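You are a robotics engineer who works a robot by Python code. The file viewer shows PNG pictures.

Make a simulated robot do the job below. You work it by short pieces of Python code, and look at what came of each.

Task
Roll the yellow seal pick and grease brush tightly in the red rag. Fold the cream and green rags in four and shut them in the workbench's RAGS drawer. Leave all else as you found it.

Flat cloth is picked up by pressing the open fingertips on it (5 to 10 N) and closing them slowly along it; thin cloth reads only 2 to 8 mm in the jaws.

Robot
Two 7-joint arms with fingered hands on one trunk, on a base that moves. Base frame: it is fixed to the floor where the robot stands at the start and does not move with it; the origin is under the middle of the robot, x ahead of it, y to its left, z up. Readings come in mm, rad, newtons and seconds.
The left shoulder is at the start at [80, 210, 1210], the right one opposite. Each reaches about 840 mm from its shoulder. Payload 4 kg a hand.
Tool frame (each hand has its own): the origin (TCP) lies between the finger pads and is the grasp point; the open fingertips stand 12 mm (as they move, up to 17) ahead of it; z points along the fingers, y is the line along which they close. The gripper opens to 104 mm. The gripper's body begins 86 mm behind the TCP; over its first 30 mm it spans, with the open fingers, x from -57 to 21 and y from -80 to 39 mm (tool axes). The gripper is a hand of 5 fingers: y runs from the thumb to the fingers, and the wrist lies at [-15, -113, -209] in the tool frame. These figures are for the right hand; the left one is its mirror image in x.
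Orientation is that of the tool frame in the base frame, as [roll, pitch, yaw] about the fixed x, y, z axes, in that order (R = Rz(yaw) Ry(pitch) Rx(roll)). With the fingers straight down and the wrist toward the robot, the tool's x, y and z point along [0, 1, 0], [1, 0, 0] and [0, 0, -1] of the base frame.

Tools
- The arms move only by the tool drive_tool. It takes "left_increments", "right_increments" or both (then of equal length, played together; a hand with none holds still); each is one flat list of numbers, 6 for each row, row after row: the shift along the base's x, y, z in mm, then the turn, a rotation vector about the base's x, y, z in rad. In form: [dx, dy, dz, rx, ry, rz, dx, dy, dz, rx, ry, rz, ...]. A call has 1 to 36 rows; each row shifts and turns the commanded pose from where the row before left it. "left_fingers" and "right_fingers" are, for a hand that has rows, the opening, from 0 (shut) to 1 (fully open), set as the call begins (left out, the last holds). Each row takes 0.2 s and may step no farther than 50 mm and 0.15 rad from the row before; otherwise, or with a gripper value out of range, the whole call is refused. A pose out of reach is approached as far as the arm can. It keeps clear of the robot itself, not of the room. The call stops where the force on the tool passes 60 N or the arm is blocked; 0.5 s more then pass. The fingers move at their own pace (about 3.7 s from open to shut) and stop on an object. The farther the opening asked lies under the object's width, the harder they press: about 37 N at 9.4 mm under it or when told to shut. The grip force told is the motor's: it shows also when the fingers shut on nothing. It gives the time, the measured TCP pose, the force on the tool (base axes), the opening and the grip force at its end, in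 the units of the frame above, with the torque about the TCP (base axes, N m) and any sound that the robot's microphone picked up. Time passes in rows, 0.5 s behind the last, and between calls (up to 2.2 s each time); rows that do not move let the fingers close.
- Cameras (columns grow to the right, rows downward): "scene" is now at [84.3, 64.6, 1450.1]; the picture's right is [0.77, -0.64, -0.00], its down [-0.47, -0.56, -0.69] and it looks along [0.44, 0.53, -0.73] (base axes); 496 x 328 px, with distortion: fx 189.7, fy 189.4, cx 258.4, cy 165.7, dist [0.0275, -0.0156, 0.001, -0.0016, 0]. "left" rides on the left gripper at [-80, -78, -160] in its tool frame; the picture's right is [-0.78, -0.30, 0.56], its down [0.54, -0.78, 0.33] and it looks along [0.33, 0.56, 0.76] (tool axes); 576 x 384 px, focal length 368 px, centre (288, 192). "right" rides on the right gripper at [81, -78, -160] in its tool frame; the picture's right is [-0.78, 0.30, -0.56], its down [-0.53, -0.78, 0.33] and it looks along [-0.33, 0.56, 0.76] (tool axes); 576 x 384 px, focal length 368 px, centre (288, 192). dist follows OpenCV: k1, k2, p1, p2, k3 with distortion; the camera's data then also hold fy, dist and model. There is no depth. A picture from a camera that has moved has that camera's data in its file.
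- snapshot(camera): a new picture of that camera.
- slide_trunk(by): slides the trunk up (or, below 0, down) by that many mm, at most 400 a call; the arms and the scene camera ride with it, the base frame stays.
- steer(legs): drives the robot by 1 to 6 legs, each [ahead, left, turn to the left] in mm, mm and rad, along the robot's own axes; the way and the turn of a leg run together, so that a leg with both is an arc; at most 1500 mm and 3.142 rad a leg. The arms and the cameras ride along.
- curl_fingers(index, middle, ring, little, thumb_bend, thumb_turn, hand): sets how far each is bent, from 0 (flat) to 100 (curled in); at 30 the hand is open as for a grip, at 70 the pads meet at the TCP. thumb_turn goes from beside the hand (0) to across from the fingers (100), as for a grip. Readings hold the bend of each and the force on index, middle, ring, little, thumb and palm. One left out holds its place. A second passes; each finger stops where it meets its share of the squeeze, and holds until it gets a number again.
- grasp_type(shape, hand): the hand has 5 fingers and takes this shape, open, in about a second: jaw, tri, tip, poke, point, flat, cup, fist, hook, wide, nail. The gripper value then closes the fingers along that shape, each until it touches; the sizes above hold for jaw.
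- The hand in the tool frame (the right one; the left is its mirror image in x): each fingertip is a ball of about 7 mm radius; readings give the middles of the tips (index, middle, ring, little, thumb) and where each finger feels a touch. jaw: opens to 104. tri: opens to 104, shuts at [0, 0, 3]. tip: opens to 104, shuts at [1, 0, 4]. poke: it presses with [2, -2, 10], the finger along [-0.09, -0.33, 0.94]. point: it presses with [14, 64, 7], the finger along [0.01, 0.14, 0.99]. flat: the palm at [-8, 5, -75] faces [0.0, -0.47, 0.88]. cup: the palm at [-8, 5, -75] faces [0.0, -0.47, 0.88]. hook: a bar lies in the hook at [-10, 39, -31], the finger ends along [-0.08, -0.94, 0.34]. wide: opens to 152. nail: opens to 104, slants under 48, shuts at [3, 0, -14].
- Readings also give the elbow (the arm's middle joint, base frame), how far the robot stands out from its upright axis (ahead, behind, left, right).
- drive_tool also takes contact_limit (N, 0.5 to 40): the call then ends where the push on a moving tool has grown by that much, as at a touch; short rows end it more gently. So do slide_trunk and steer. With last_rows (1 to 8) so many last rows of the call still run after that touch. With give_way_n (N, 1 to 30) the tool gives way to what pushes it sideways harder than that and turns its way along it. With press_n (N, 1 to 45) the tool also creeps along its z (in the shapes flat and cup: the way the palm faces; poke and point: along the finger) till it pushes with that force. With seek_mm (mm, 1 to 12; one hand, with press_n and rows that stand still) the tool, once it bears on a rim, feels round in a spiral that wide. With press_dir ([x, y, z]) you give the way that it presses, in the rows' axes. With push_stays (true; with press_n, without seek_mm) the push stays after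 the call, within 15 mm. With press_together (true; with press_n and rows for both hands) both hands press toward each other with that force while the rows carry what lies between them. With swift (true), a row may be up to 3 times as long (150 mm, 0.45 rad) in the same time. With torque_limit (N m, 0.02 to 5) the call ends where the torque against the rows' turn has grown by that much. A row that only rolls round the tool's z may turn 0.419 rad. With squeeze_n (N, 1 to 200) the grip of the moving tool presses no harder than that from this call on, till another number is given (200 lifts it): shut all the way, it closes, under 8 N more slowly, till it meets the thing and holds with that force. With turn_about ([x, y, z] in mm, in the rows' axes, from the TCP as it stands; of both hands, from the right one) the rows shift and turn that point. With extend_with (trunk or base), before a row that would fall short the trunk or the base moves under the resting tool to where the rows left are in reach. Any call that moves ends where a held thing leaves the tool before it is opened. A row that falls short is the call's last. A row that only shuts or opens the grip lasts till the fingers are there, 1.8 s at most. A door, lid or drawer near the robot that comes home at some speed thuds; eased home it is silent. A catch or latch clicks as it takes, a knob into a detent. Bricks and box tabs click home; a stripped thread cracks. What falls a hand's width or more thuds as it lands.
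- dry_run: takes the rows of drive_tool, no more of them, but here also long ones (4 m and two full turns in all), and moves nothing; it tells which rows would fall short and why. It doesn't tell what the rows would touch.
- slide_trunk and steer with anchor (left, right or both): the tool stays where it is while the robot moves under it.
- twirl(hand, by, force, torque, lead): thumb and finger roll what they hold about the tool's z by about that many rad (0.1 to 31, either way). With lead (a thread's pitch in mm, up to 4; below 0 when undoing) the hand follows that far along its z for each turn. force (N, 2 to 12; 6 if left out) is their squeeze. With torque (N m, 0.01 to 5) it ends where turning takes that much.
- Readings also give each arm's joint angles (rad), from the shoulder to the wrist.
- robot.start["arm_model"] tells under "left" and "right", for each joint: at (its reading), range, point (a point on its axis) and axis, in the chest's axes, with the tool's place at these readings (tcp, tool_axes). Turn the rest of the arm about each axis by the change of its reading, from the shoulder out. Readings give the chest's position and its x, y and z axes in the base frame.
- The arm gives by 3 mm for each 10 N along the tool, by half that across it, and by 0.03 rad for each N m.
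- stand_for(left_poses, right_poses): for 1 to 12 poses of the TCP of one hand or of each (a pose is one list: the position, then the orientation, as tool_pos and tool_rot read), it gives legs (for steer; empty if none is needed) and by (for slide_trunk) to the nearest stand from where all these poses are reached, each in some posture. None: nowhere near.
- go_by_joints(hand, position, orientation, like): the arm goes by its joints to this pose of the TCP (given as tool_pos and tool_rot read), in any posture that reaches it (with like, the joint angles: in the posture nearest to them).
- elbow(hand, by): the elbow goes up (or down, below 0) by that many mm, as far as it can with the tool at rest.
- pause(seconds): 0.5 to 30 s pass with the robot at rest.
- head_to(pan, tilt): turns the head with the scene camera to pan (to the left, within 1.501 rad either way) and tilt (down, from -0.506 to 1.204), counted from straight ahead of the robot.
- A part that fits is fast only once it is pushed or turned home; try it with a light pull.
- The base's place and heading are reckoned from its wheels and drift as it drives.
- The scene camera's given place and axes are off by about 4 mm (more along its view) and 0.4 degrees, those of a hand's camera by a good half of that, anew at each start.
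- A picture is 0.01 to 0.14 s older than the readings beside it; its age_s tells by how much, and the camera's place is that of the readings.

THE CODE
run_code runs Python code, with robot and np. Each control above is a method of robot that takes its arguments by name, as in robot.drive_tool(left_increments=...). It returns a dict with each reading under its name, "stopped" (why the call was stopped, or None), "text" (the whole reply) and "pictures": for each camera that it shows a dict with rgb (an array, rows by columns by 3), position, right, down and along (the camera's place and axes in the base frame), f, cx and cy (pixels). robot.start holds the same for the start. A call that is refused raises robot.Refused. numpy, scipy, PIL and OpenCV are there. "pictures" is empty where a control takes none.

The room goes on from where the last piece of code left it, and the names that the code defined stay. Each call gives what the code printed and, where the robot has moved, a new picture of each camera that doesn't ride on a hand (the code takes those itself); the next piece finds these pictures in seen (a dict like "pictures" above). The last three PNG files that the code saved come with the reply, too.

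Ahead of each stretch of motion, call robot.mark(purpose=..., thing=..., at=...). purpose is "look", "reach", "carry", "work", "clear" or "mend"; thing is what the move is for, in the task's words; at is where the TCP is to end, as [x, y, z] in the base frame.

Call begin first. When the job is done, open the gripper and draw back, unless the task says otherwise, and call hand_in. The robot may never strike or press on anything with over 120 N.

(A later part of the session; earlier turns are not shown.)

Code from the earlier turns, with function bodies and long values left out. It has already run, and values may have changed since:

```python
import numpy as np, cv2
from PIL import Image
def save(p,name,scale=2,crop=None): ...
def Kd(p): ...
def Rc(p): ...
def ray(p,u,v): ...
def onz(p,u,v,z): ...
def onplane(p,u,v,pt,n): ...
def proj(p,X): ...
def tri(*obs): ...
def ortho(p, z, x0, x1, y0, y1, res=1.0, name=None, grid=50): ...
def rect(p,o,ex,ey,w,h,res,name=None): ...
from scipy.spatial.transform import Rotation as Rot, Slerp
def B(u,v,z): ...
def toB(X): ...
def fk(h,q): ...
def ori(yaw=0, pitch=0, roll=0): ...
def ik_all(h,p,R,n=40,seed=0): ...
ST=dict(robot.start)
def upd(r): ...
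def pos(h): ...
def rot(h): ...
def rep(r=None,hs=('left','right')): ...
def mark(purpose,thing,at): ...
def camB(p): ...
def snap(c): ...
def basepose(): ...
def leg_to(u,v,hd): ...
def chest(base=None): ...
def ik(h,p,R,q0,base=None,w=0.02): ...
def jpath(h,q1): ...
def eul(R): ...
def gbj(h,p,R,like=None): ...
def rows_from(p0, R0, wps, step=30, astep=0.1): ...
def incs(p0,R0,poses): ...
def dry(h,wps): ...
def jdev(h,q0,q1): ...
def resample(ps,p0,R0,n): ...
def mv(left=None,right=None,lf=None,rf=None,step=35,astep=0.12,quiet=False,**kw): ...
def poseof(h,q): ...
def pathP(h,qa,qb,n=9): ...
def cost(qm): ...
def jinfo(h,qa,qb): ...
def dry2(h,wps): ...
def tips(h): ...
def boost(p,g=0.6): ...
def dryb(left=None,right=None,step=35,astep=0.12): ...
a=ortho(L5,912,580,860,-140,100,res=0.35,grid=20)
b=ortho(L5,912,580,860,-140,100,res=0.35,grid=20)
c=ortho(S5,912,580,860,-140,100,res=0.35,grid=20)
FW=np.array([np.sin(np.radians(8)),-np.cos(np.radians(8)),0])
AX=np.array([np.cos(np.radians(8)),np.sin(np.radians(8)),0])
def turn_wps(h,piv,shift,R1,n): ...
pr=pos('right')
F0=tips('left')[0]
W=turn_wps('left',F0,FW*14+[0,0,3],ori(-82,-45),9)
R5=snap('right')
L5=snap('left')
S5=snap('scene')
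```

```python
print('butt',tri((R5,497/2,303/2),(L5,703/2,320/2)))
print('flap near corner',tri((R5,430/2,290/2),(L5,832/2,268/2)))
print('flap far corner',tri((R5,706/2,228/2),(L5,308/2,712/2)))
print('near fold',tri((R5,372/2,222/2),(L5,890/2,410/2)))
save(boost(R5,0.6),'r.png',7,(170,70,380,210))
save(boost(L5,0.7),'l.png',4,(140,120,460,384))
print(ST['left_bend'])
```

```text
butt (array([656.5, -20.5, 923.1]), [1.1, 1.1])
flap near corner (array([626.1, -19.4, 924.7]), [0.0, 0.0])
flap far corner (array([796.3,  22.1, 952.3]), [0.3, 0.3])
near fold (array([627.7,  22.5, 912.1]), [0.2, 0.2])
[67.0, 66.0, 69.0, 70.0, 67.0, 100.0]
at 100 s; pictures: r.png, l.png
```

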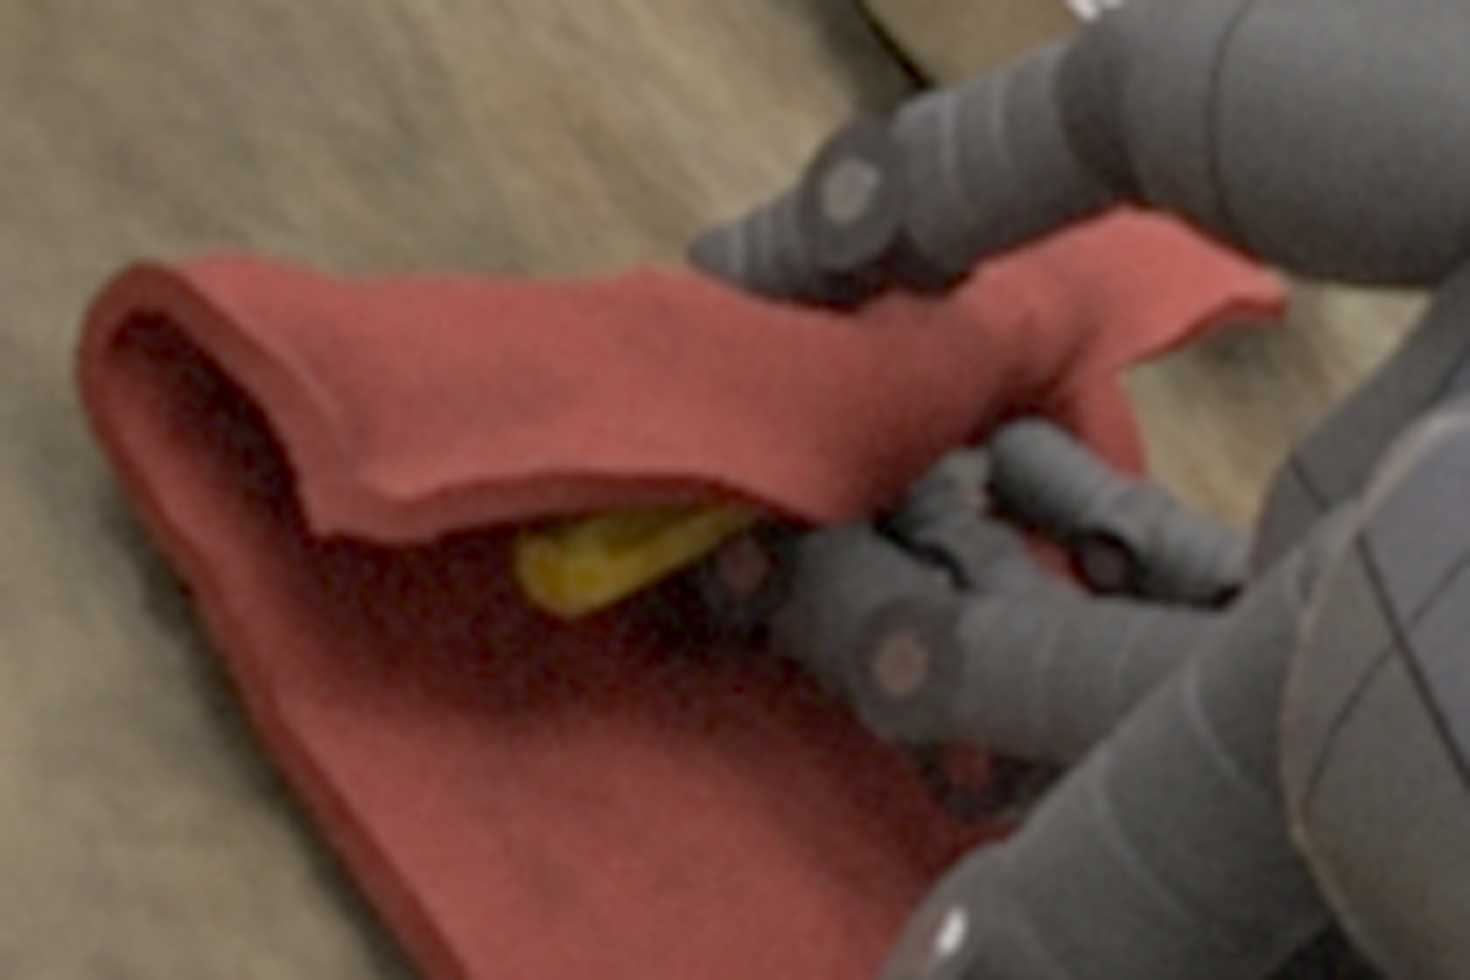

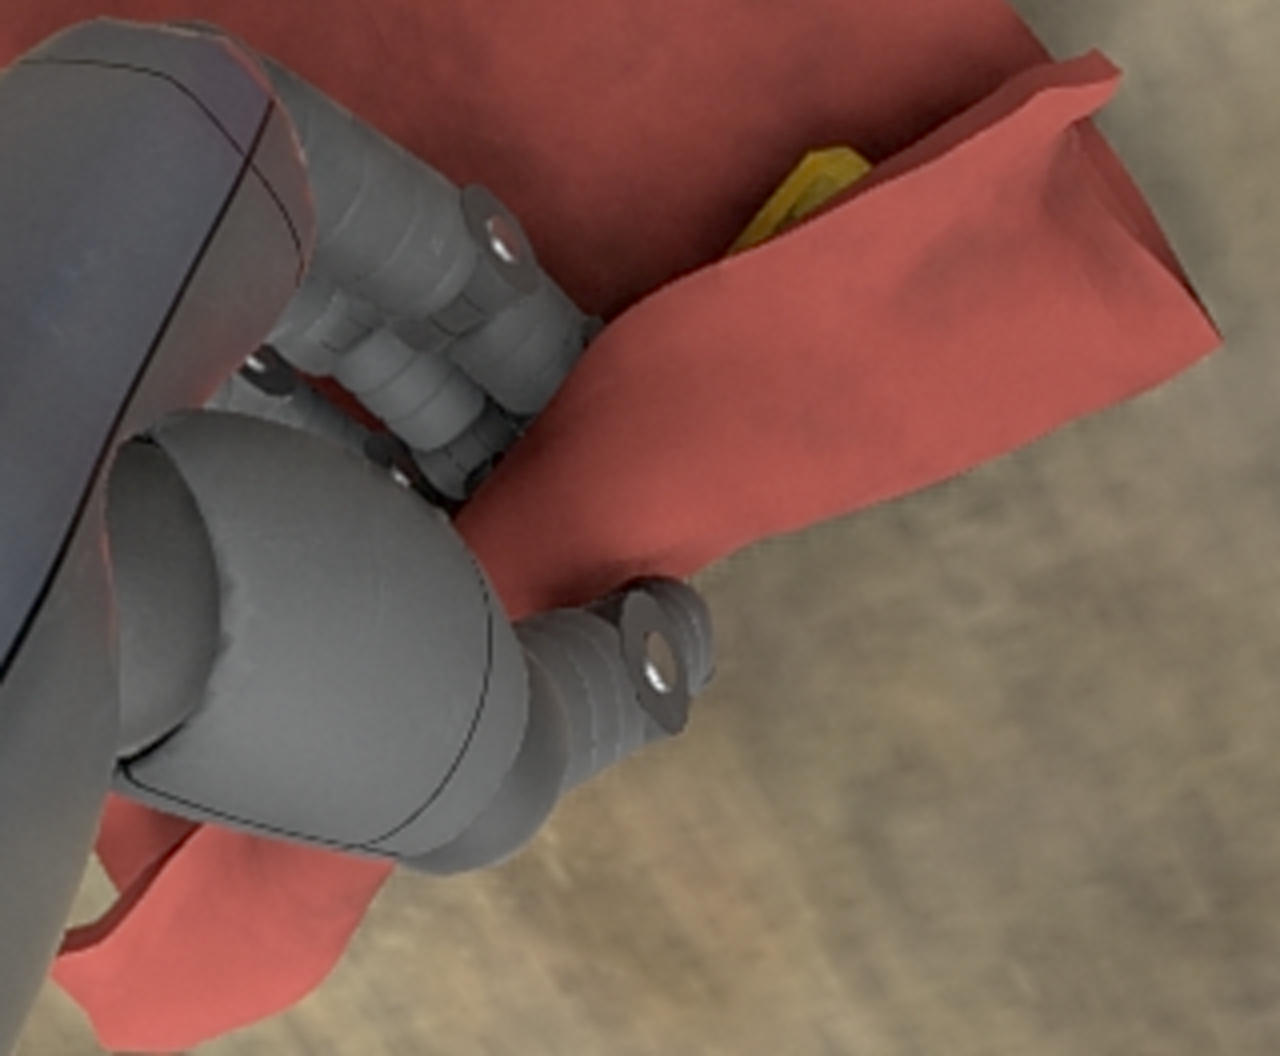

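```python
F0=tips('left')[0]
W=turn_wps('left',F0,-FW*14+[0,0,-3],ori(-82,0),8)
mark('mend','red rag',W[-1][0])
r=mv(left=W)
R5=snap('right'); save(boost(R5,0.6),'r0.png',4,(150,50,400,260))
r=mv(left=[(None,None,5)],lf=42/104)
print(tips('left'))
R5=snap('right'); save(boost(R5,0.6),'r.png',4,(150,50,400,260))
L5=snap('left'); save(L5,'l.png',2)
```

```text
left p [704.   33.4 918.4] z [ 0.  0. -1.] y [ 0.14 -0.99 -0.  ] F [-1.8  1.5  1.5] w 8.6 gf 1.1 ff [0.4, 0.6, 0.0, 0.1, 0.0, 0.0] elb [ 591.  427. 1112.] q [ 0.63  1.24 -1.6   1.76  1.44 -0.99 -0.36]
  > left joints allow a turn about the tool's z of: [2.793, -2.967]
left p [703.9  33.5 917.8] z [ 0.    0.01 -1.  ] y [ 0.14 -0.99 -0.01] F [-0.9  2.6  2.1] w 41.6 gf 0.1 ff [0.0, 0.0, 0.1, 0.0, 0.0, 0.1] elb [ 592.  427. 1112.] q [ 0.62  1.24 -1.6   1.76  1.44 -1.   -0.35]
  > left joints allow a turn about the tool's z of: [2.793, -2.967]
[[702.183   4.696 912.902]
 [718.736   7.615 914.04 ]
 [734.873   9.152 916.867]
 [750.456   8.024 929.177]
 [699.429  61.752 915.188]]
at 105 s; pictures: scene, r0.png, r.png, l.png
```

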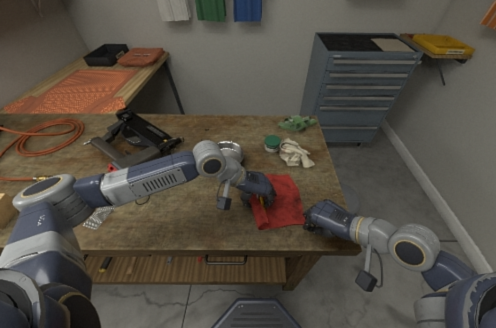

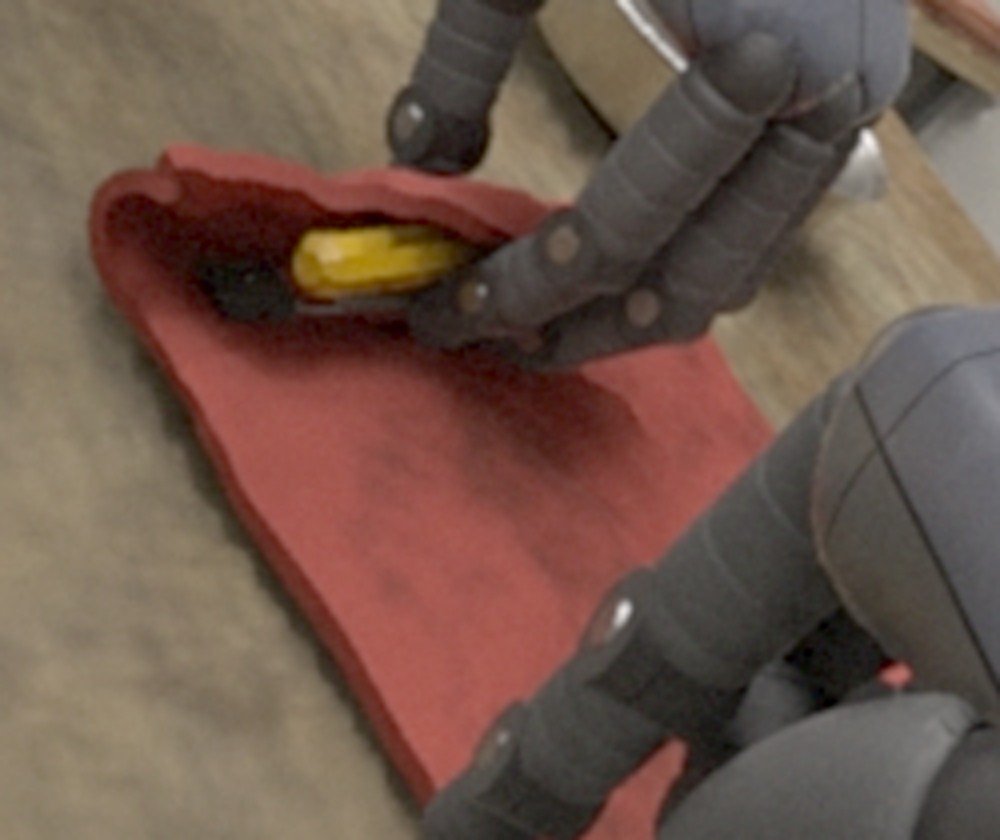

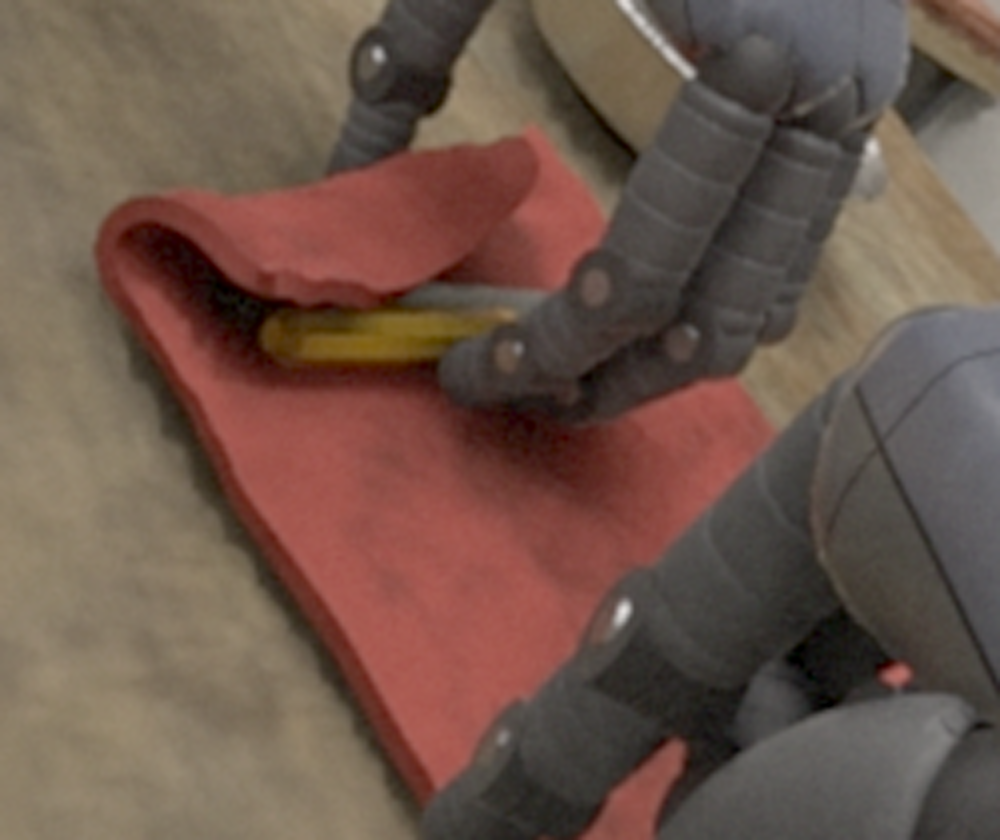

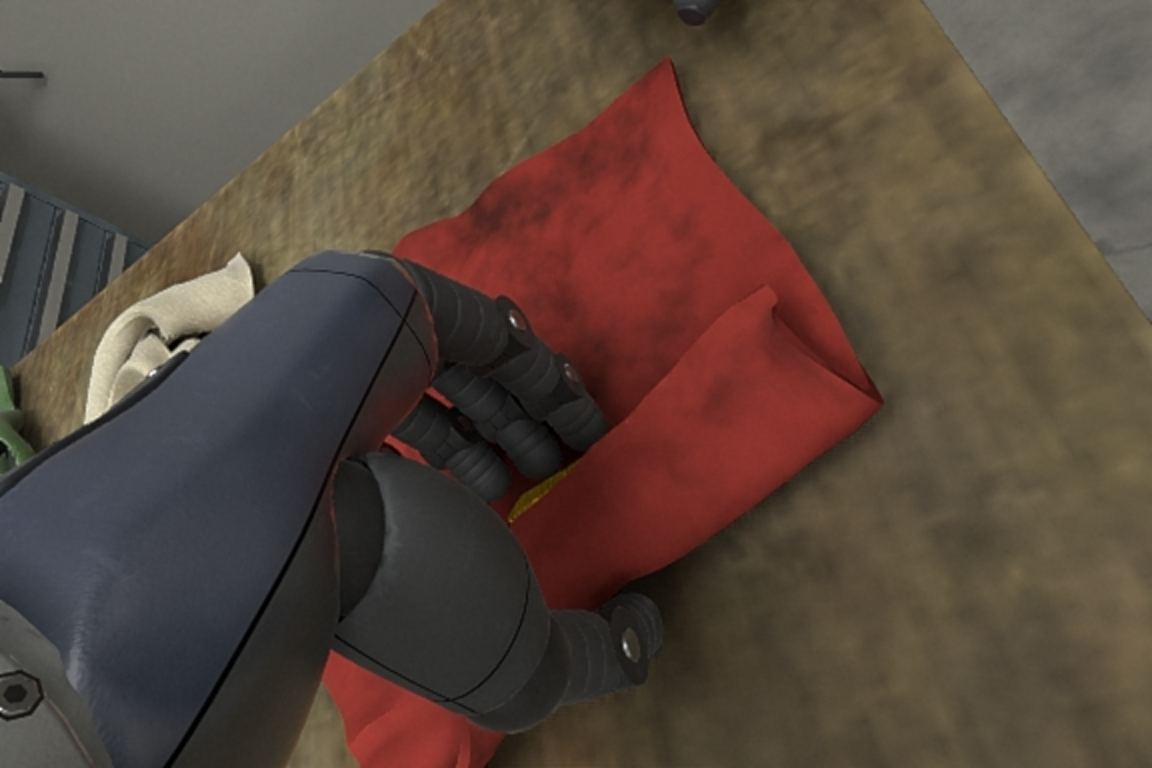

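```python
mark('mend','red rag',(790,110,975))
r=mv(left=[((704,30,945),None,3),((730,50,975),None,2),((790,110,975),ori(-82),3)],lf=60/104)
r=upd(robot.grasp_type(shape='tip',hand='left'))
R5=snap('right'); save(boost(R5,0.6),'r.png',4,(150,50,400,260))
L5=snap('left'); save(L5,'l.png',2); S5=snap('scene')
b=ortho(L5,910,580,860,-140,120,res=0.35,grid=20);c=ortho(S5,910,580,860,-140,120,res=0.35,grid=20)
Image.fromarray(np.hstack([b,c])).save('a.png')
```

```text
left p [790.  109.9 975.3] z [-0. -0. -1.] y [ 0.14 -0.99  0.  ] F [ 0.6  1.1 -0.1] w 57.6 gf 0.1 ff [0.0, 0.0, 0.1, 0.0, 0.0, 0.0] elb [ 587.  444. 1138.] q [ 0.68  1.34 -1.41  1.49  1.74 -1.2  -0.72]
  > left joints allow a turn about the tool's z of: [2.269, -3.491]
at 108 s; pictures: scene, r.png, l.png, a.png
```

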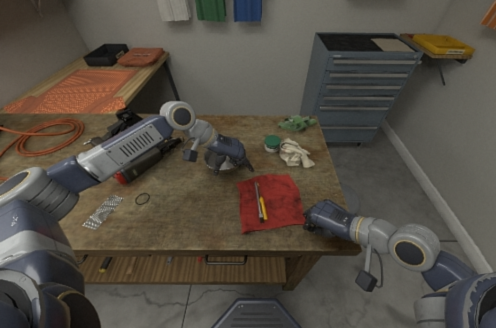

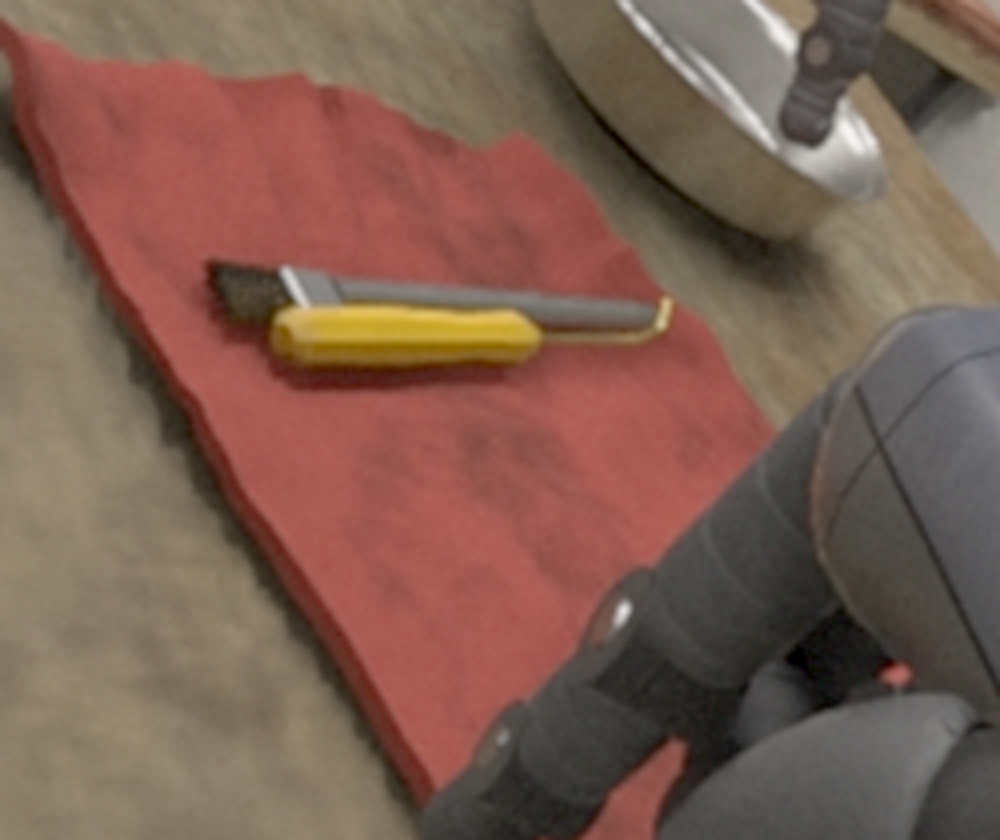

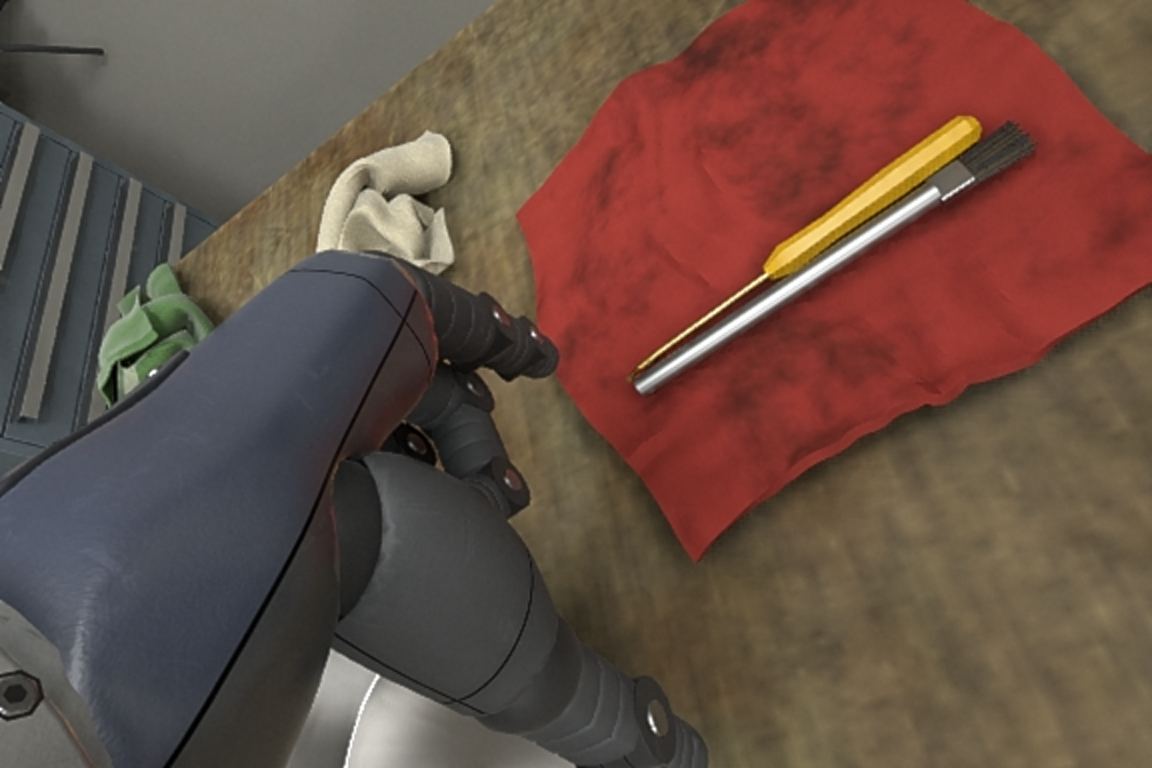

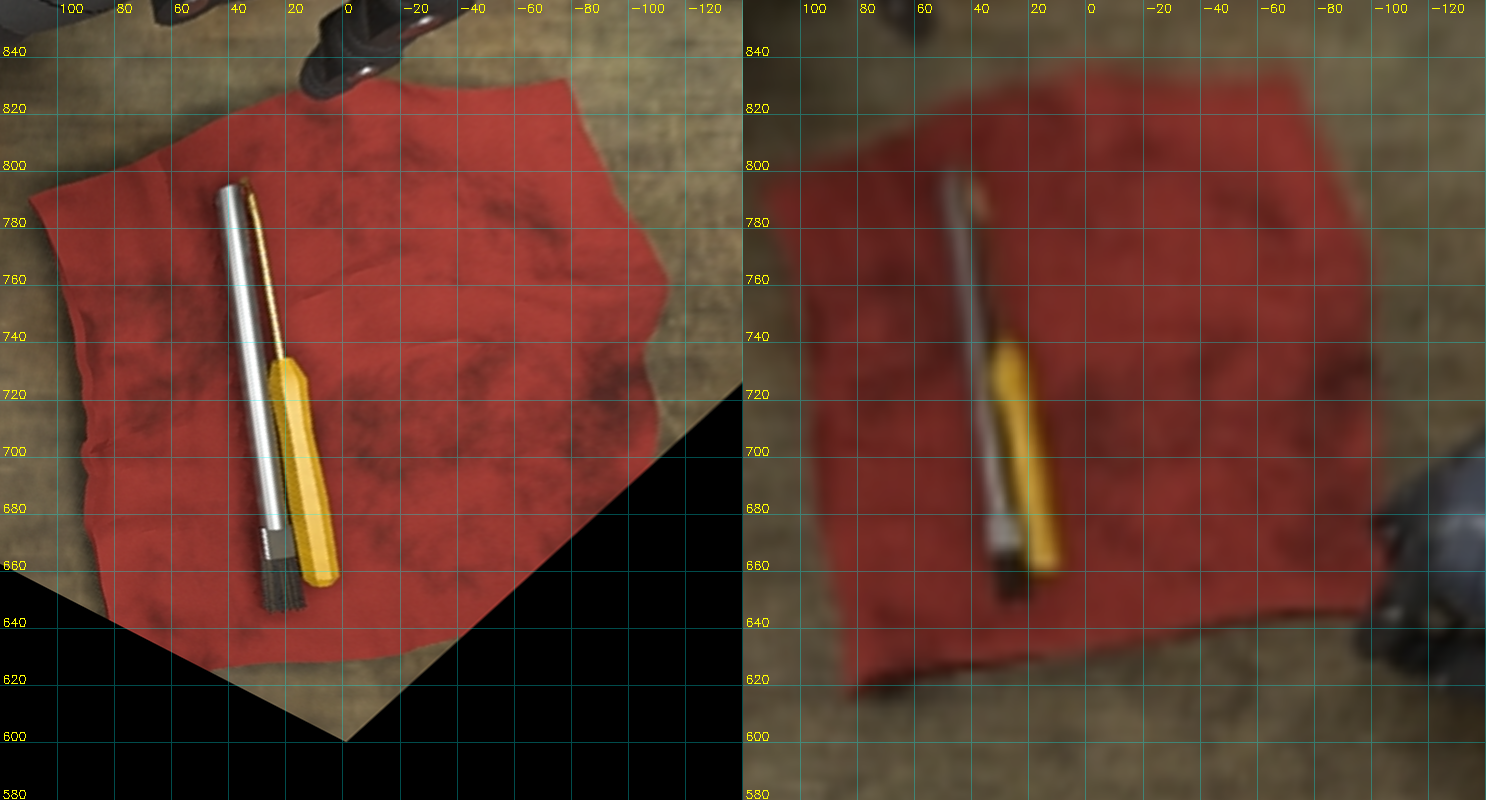

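```python
print('FR corner',tri((L5,517/2,214/2),(S5,289.5,174.5)),onz(L5,517/2,214/2,906))
mark('reach','red rag',(652,-92,935))
r=mv(right=[((652,-92,945),ori(98),9),((652,-92,935),None,3)],left=[((815,-40,965),ori(-82),8),((822,-68,935),ori(-82),4)],lf=27/104,rf=27/104,squeeze_n=12)
R5=snap('right'); L5=snap('left'); S5=snap('scene')
save(R5,'r.png',2); save(L5,'l.png',2)
b=ortho(L5,906,600,860,-140,20,res=0.3,grid=20);c=ortho(R5,906,600,860,-140,20,res=0.3,grid=20)
Image.fromarray(np.hstack([b,c])).save('a.png')
```

```text
FR corner (array([831.4, -76.6, 910.3]), [0.2, 0.2]) [833.693 -81.157 906.   ]
left p [821.9 -68.6 934.8] z [-0. -0. -1.] y [ 0.14 -0.99  0.  ] F [0.6 0.9 0. ] w 25.2 gf 0.1 ff [0.0, 0.3, 0.1, 0.0, 0.1, 0.0] elb [ 660.  302. 1137.] q [ 0.13  1.34 -1.44  1.1   1.63 -1.02 -0.58]
right p [652.5 -91.8 934.8] z [ 0. -0. -1.] y [-0.14  0.99 -0.  ] F [-0.2 -0.8  2.1] w 28.0 gf 0.0 ff [0.0, 0.0, 0.0, 0.0, 0.0, 0.1] elb [ 499. -442. 1144.] q [ 1.06  1.34 -1.66  1.91  1.84 -1.15 -0.96]
  > left joints allow a turn about the tool's z of: [0.873, -2.094]
  > right joints allow a turn about the tool's z of: [2.094, -2.793]
at 111 s; pictures: scene, r.png, l.png, a.png
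```

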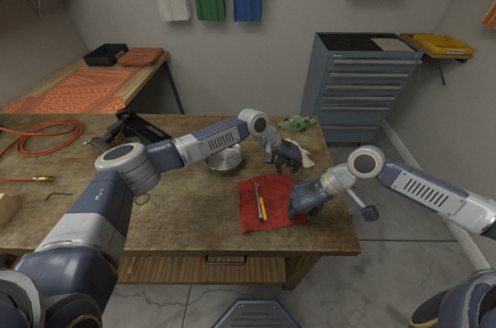

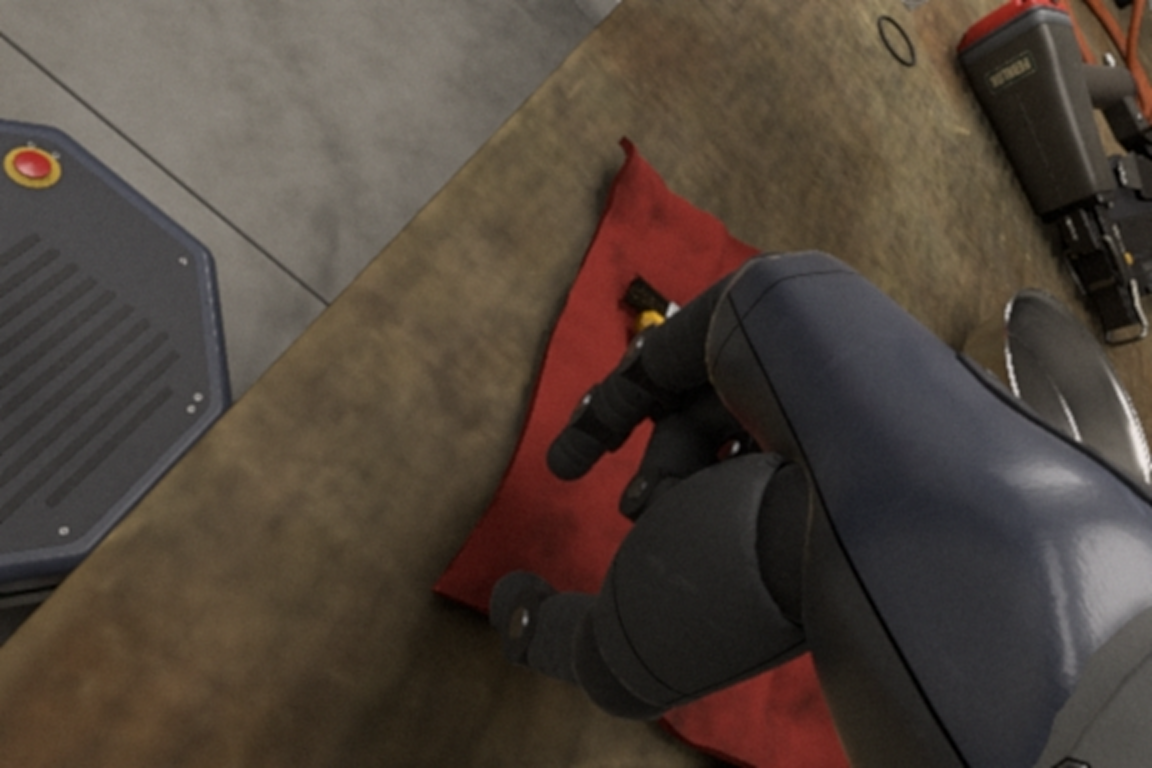

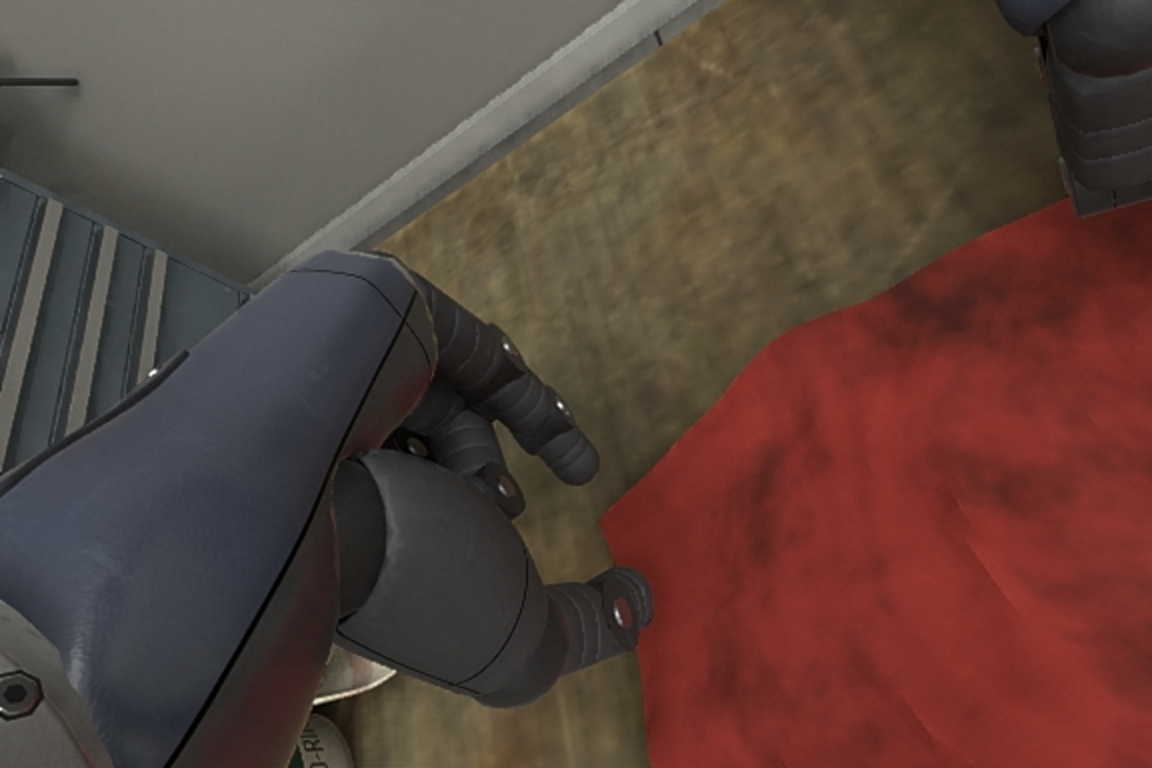

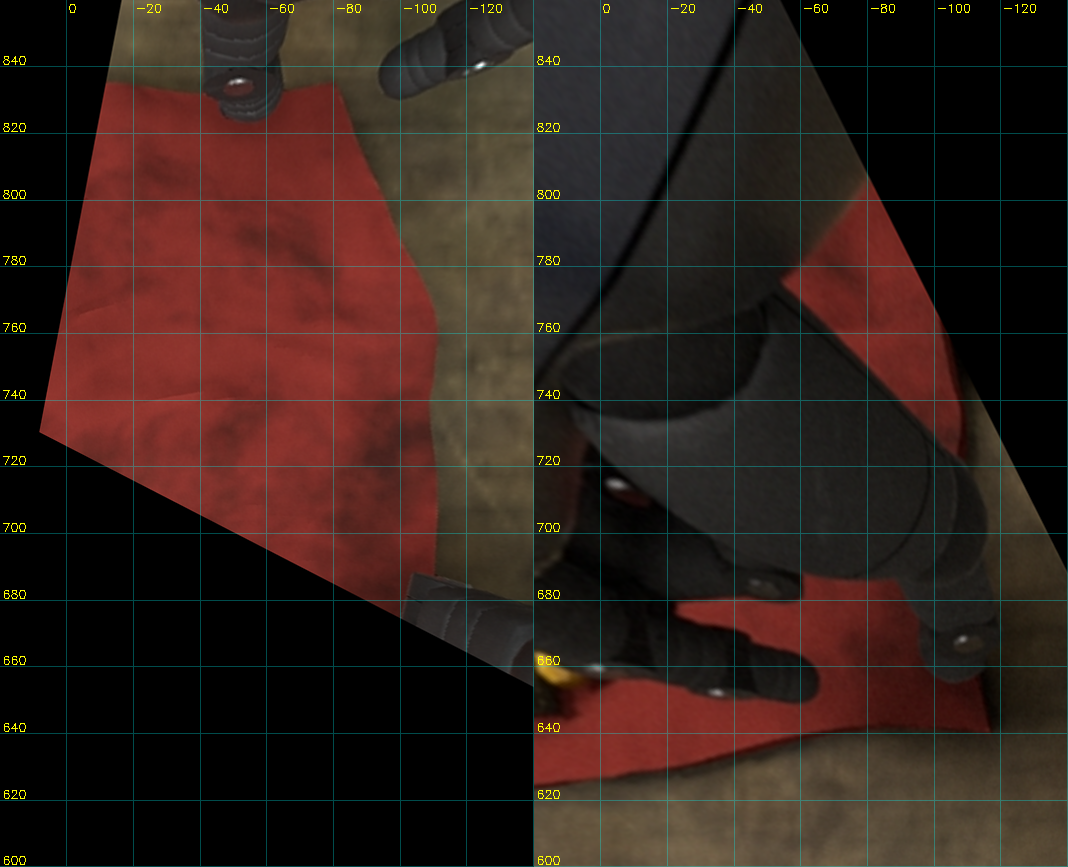

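```python
mark('reach','red rag',(653,-99,913))
r=mv(right=[((653,-99,922),ori(94,2),2),((653,-99,912.5),None,3)],left=[((822,-68,922),ori(-84),2),((822,-68,912.5),None,3)])
r=mv(right=[(None,None,8)],left=[(None,None,8)],press_n=6,lf=0,rf=0,squeeze_n=12)
pr,pl=pos('right'),pos('left')
mark('work','red rag',pr+[-4,12,36])
r=mv(right=[(pr+[-1,0,12],None,2),(pr+[-4,12,36],None,3)],left=[(pl+[1,0,12],None,2),(pl+[2,8,36],None,3)])
R5=snap('right'); L5=snap('left')
save(R5,'r.png',2); save(L5,'l.png',2)
```

```text
left p [822.4 -67.8 914.3] z [-0.  0. -1.] y [ 0.11 -0.99 -0.  ] F [-0.5  1.6  4.7] w 25.6 gf 0.1 ff [0.1, 0.0, 0.0, 0.0, 0.0, 0.0] elb [ 657.  298. 1124.] q [ 0.12  1.29 -1.43  1.06  1.63 -1.01 -0.65]
right p [652.5 -99.3 913.3] z [-0.01  0.03 -1.  ] y [-0.07  1.    0.03] F [1.  0.3 1.6] w 30.4 gf 1.2 ff [0.0, 0.0, 0.0, 0.1, 0.1, 0.0] elb [ 478. -445. 1126.] q [ 1.13  1.28 -1.72  1.9   1.8  -1.11 -0.99]
  > left joints allow a turn about the tool's z of: [0.873, -2.793]
  > right joints allow a turn about the tool's z of: [2.094, -2.793]
left p [822.5 -67.7 914.3] z [-0.  0. -1.] y [ 0.11 -0.99 -0.  ] F [2.1 0.1 5.2] w 0.0 gf 11.4 ff [0.0, 0.0, 0.0, 0.0, 0.0, 0.0] elb [ 657.  298. 1124.] q [ 0.12  1.29 -1.43  1.06  1.63 -1.01 -0.65]
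right p [652.7 -98.6 911.4] z [-0.01  0.03 -1.  ] y [-0.07  1.    0.03] F [0.3 1.5 6.9] w 13.2 gf 11.4 ff [0.0, 0.0, 0.0, 0.0, 0.0, 0.1] elb [ 477. -444. 1123.] q [ 1.13  1.27 -1.72  1.9   1.79 -1.11 -0.99]
  > left joints allow a turn about the tool's z of: [0.873, -2.793]
  > right joints allow a turn about the tool's z of: [2.094, -2.793]
left p [824.8 -60.  947.9] z [-0.  0. -1.] y [ 0.11 -0.99 -0.  ] F [-0.5  0.   1.5] w 0.0 gf 12.2 ff [0.1, 0.1, 0.1, 0.0, 0.0, 0.0] elb [ 659.  305. 1138.] q [ 0.14  1.34 -1.39  1.09  1.64 -1.08 -0.63]
right p [648.9 -87.  945.8] z [-0.01  0.03 -1.  ] y [-0.07  1.    0.03] F [ 0.6 -0.3  0.9] w 13.2 gf 12.1 ff [0.1, 0.1, 0.1, 0.0, 0.1, 0.1] elb [ 488. -444. 1138.] q [ 1.1   1.32 -1.64  1.95  1.83 -1.14 -0.89]
  > left joints allow a turn about the tool's z of: [0.873, -2.967]
  > right joints allow a turn about the tool's z of: [2.967, -2.793]
at 117 s; pictures: scene, r.png, l.png
```

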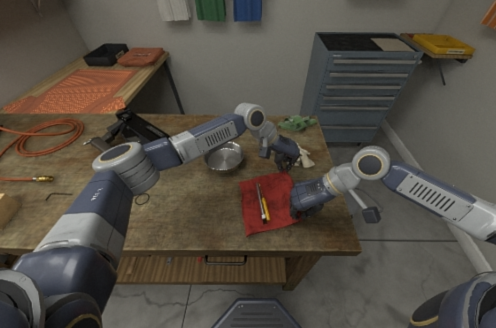

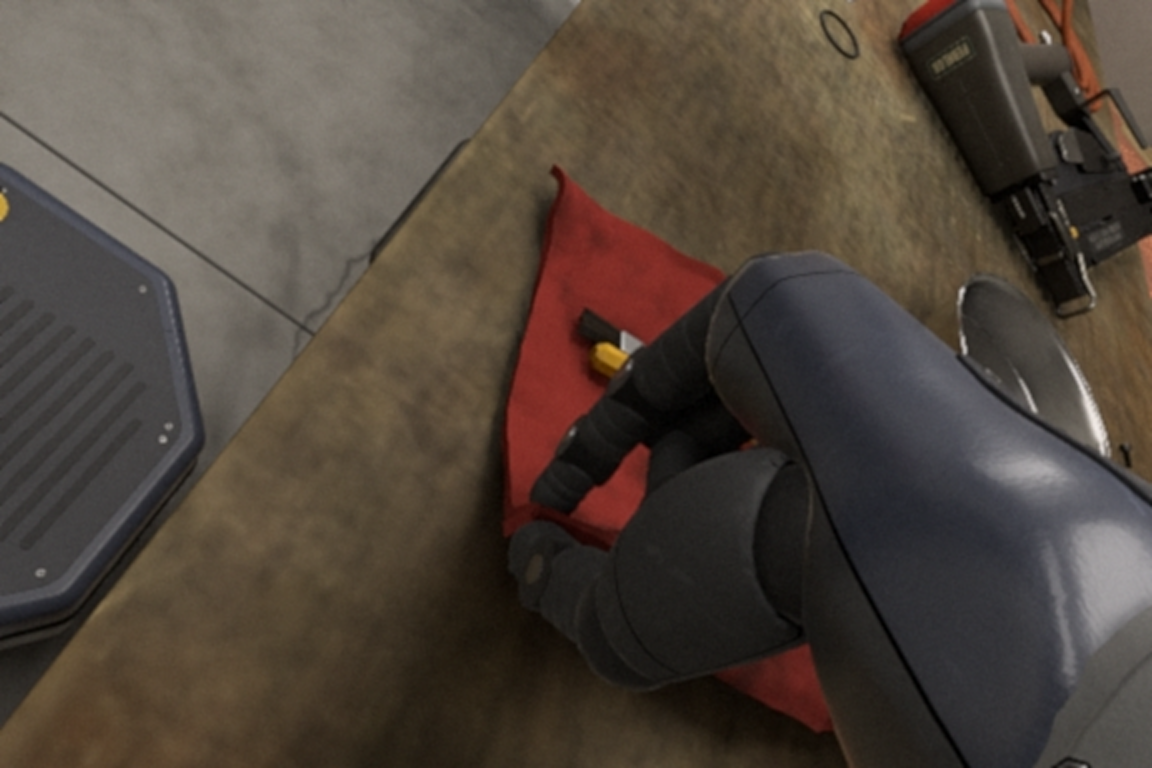

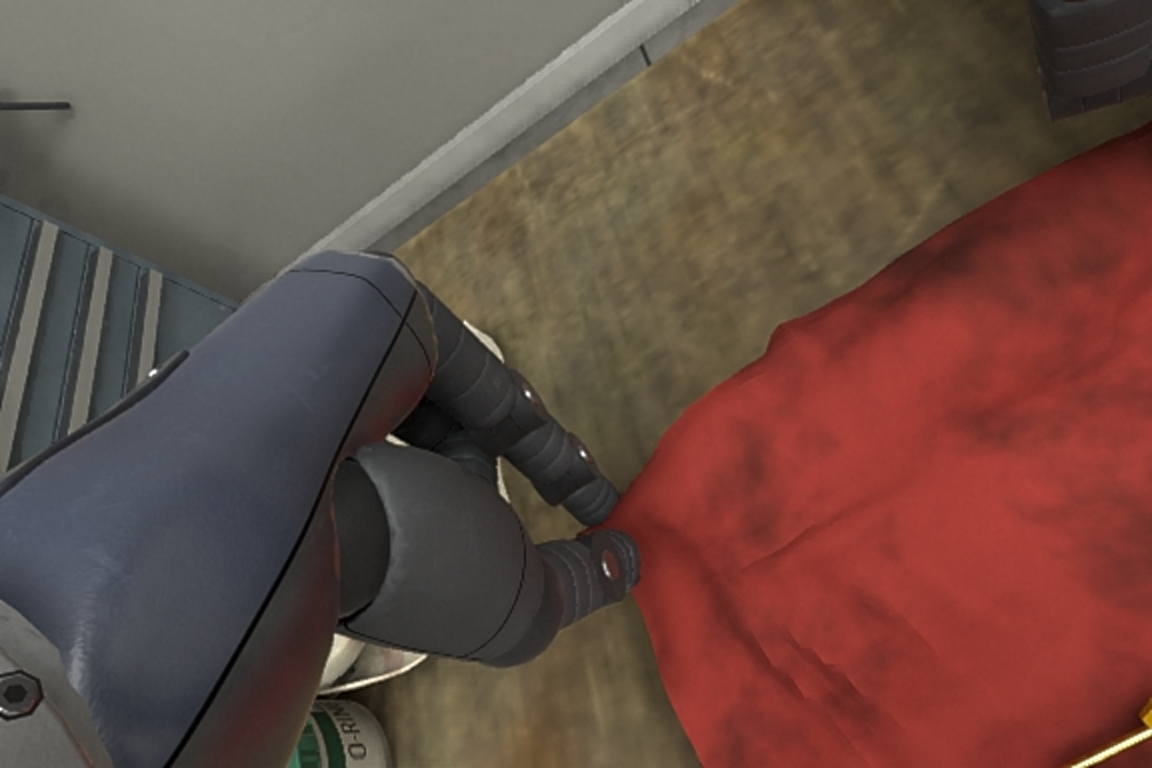

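```python
def RF(a,b,z): return a*AX-b*FW+np.array([0,0,z])
def toRF(p): return np.array([p@AX,-p@FW,p[2]])
print(toRF(pos('right')),toRF(pos('left')))
aR,aL=630,809
path=[(-150,968,0),(-110,980,6),(-70,978,12),(-25,962,18),(20,938,22)]
mark('work','red rag',RF(aR,20,938))
r=mv(right=[(RF(aR,b,z),ori(97,-t),3) for b,z,t in path],left=[(RF(aL,b+3,z),ori(-82,t),3) for b,z,t in path])
R5=snap('right'); L5=snap('left'); S5=snap('scene')
save(R5,'r.png',2); save(L5,'l.png',2); save(boost(S5),'s.png',8,(200,155,320,250))
```

```text
[ 630.505 -176.417  945.8  ] [ 808.44  -174.222  947.9  ]
left p [797.3 136.8 938.2] z [ 0.05 -0.37 -0.93] y [ 0.13 -0.92  0.38] F [-1.6  0.4  1.8] w 0.0 gf 11.9 ff [0.0, 0.0, 0.0, 0.1, 0.0, 0.0] elb [ 517.  447. 1040.] q [ 0.88  0.98 -1.29  1.4   1.86 -1.2  -1.17]
right p [620.8 108.7 937.8] z [ 0.05 -0.37 -0.93] y [-0.11  0.92 -0.37] F [0.4 0.5 0.9] w 7.6 gf 11.7 ff [0.1, 0.1, 0.1, 0.1, 0.0, 0.0] elb [ 672. -214. 1221.] q [ 0.06  1.6  -1.72  1.69  1.59 -1.15 -0.07]
  > left joints allow a turn about the tool's z of: [2.094, -3.665]
  > right joints allow a turn about the tool's z of: [3.142, -2.269]
at 121 s; pictures: scene, r.png, l.png, s.png
```

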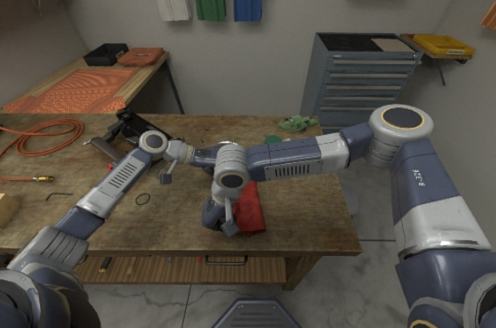

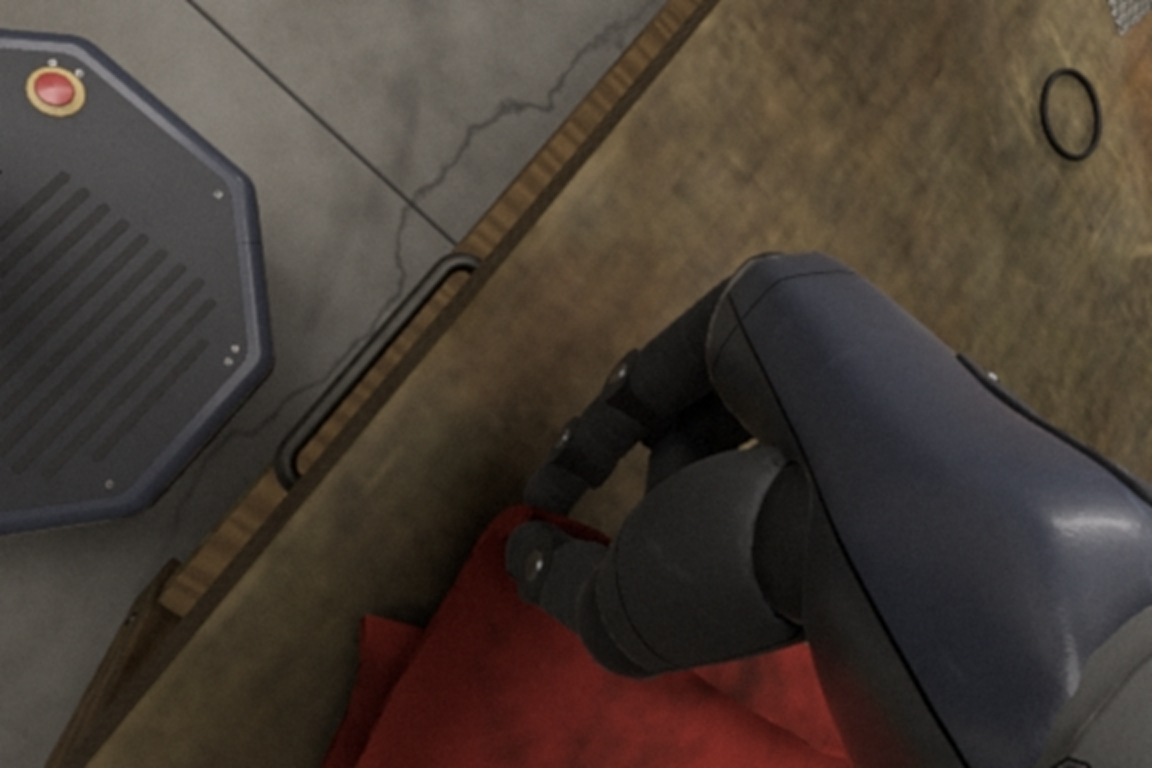

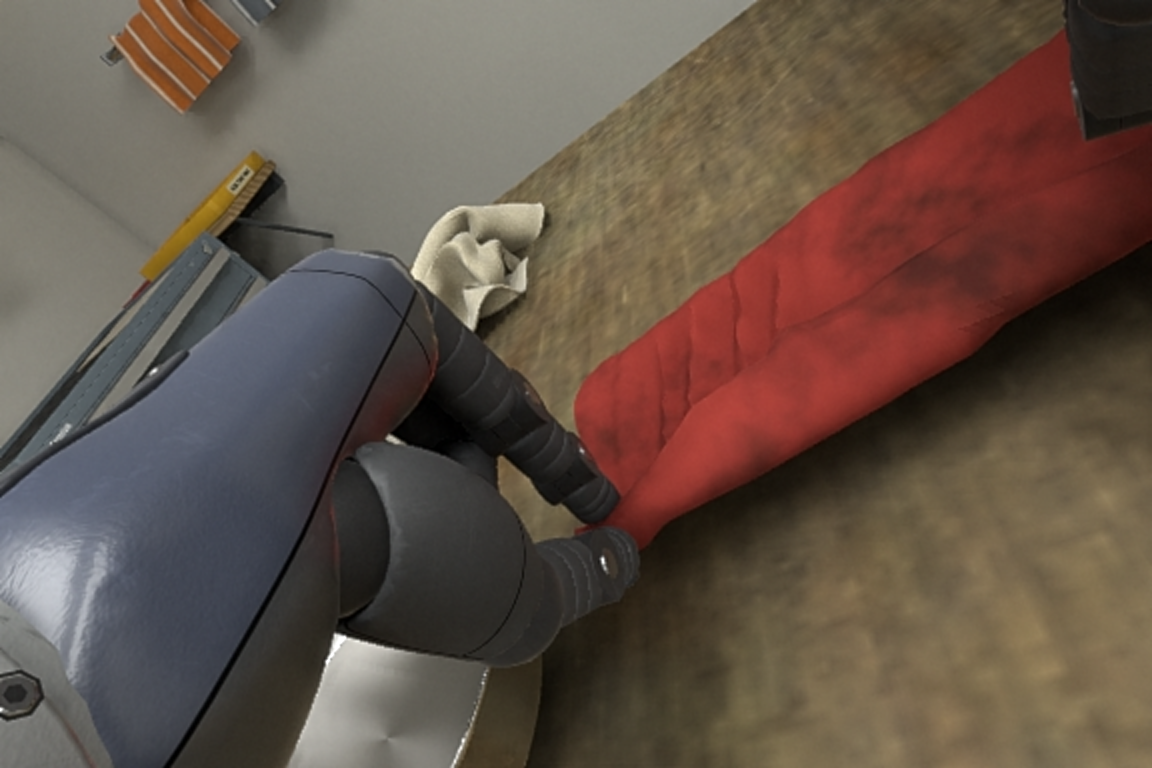

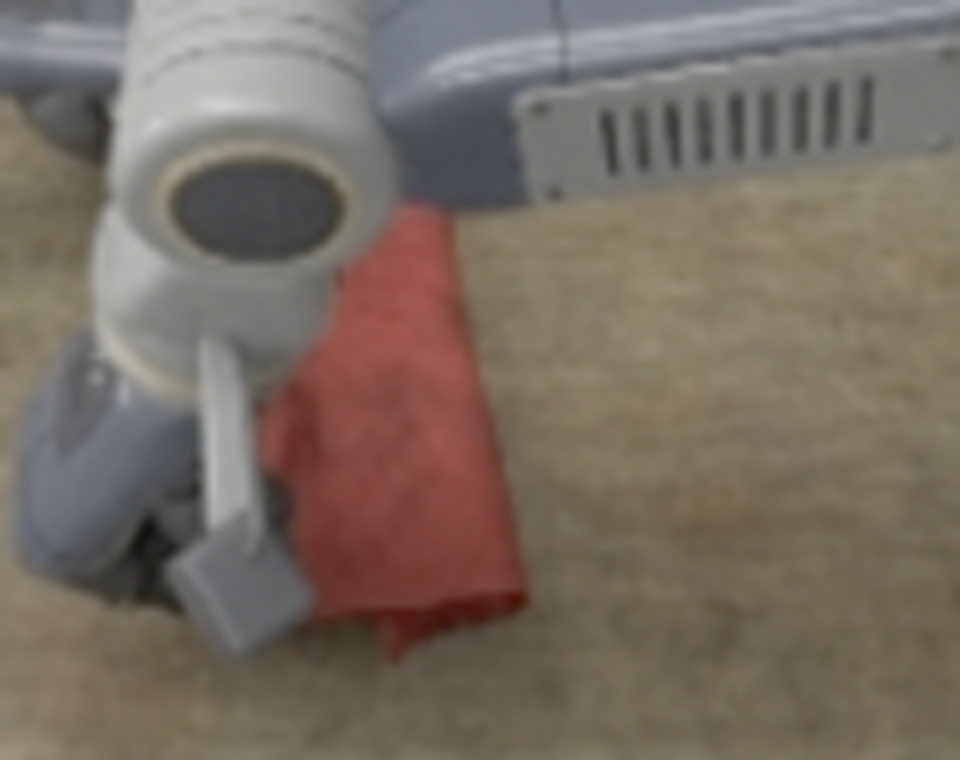

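```python
def orthoRF(p,z,a0,a1,b0,b1,res=0.35,grid=20):
    q=dict(p); M=np.array([AX,-FW,[0,0,1]])
    for k in('position','right','down','along'): q[k]=M@np.array(p[k])
    return ortho(q,z,a0,a1,b0,b1,res,None,grid)
print('short NL corner',toRF(onz(R5,362/2,617/2,906)), 'fold near',toRF(onz(S5,200+527/8,155+600/8,910)),'fold far',toRF(onz(S5,200+452/8,155+210/8,910)))
Image.fromarray(np.hstack([orthoRF(L5,915,590,840,-120,60),orthoRF(R5,906,590,840,-120,60),orthoRF(S5,912,590,840,-120,60)])).save('a.png')
```

```text
short NL corner [604.488 -26.709 906.   ] fold near [623.9   -73.074 910.   ] fold far [800.684 -68.814 910.   ]
at 121 s; pictures: a.png
```

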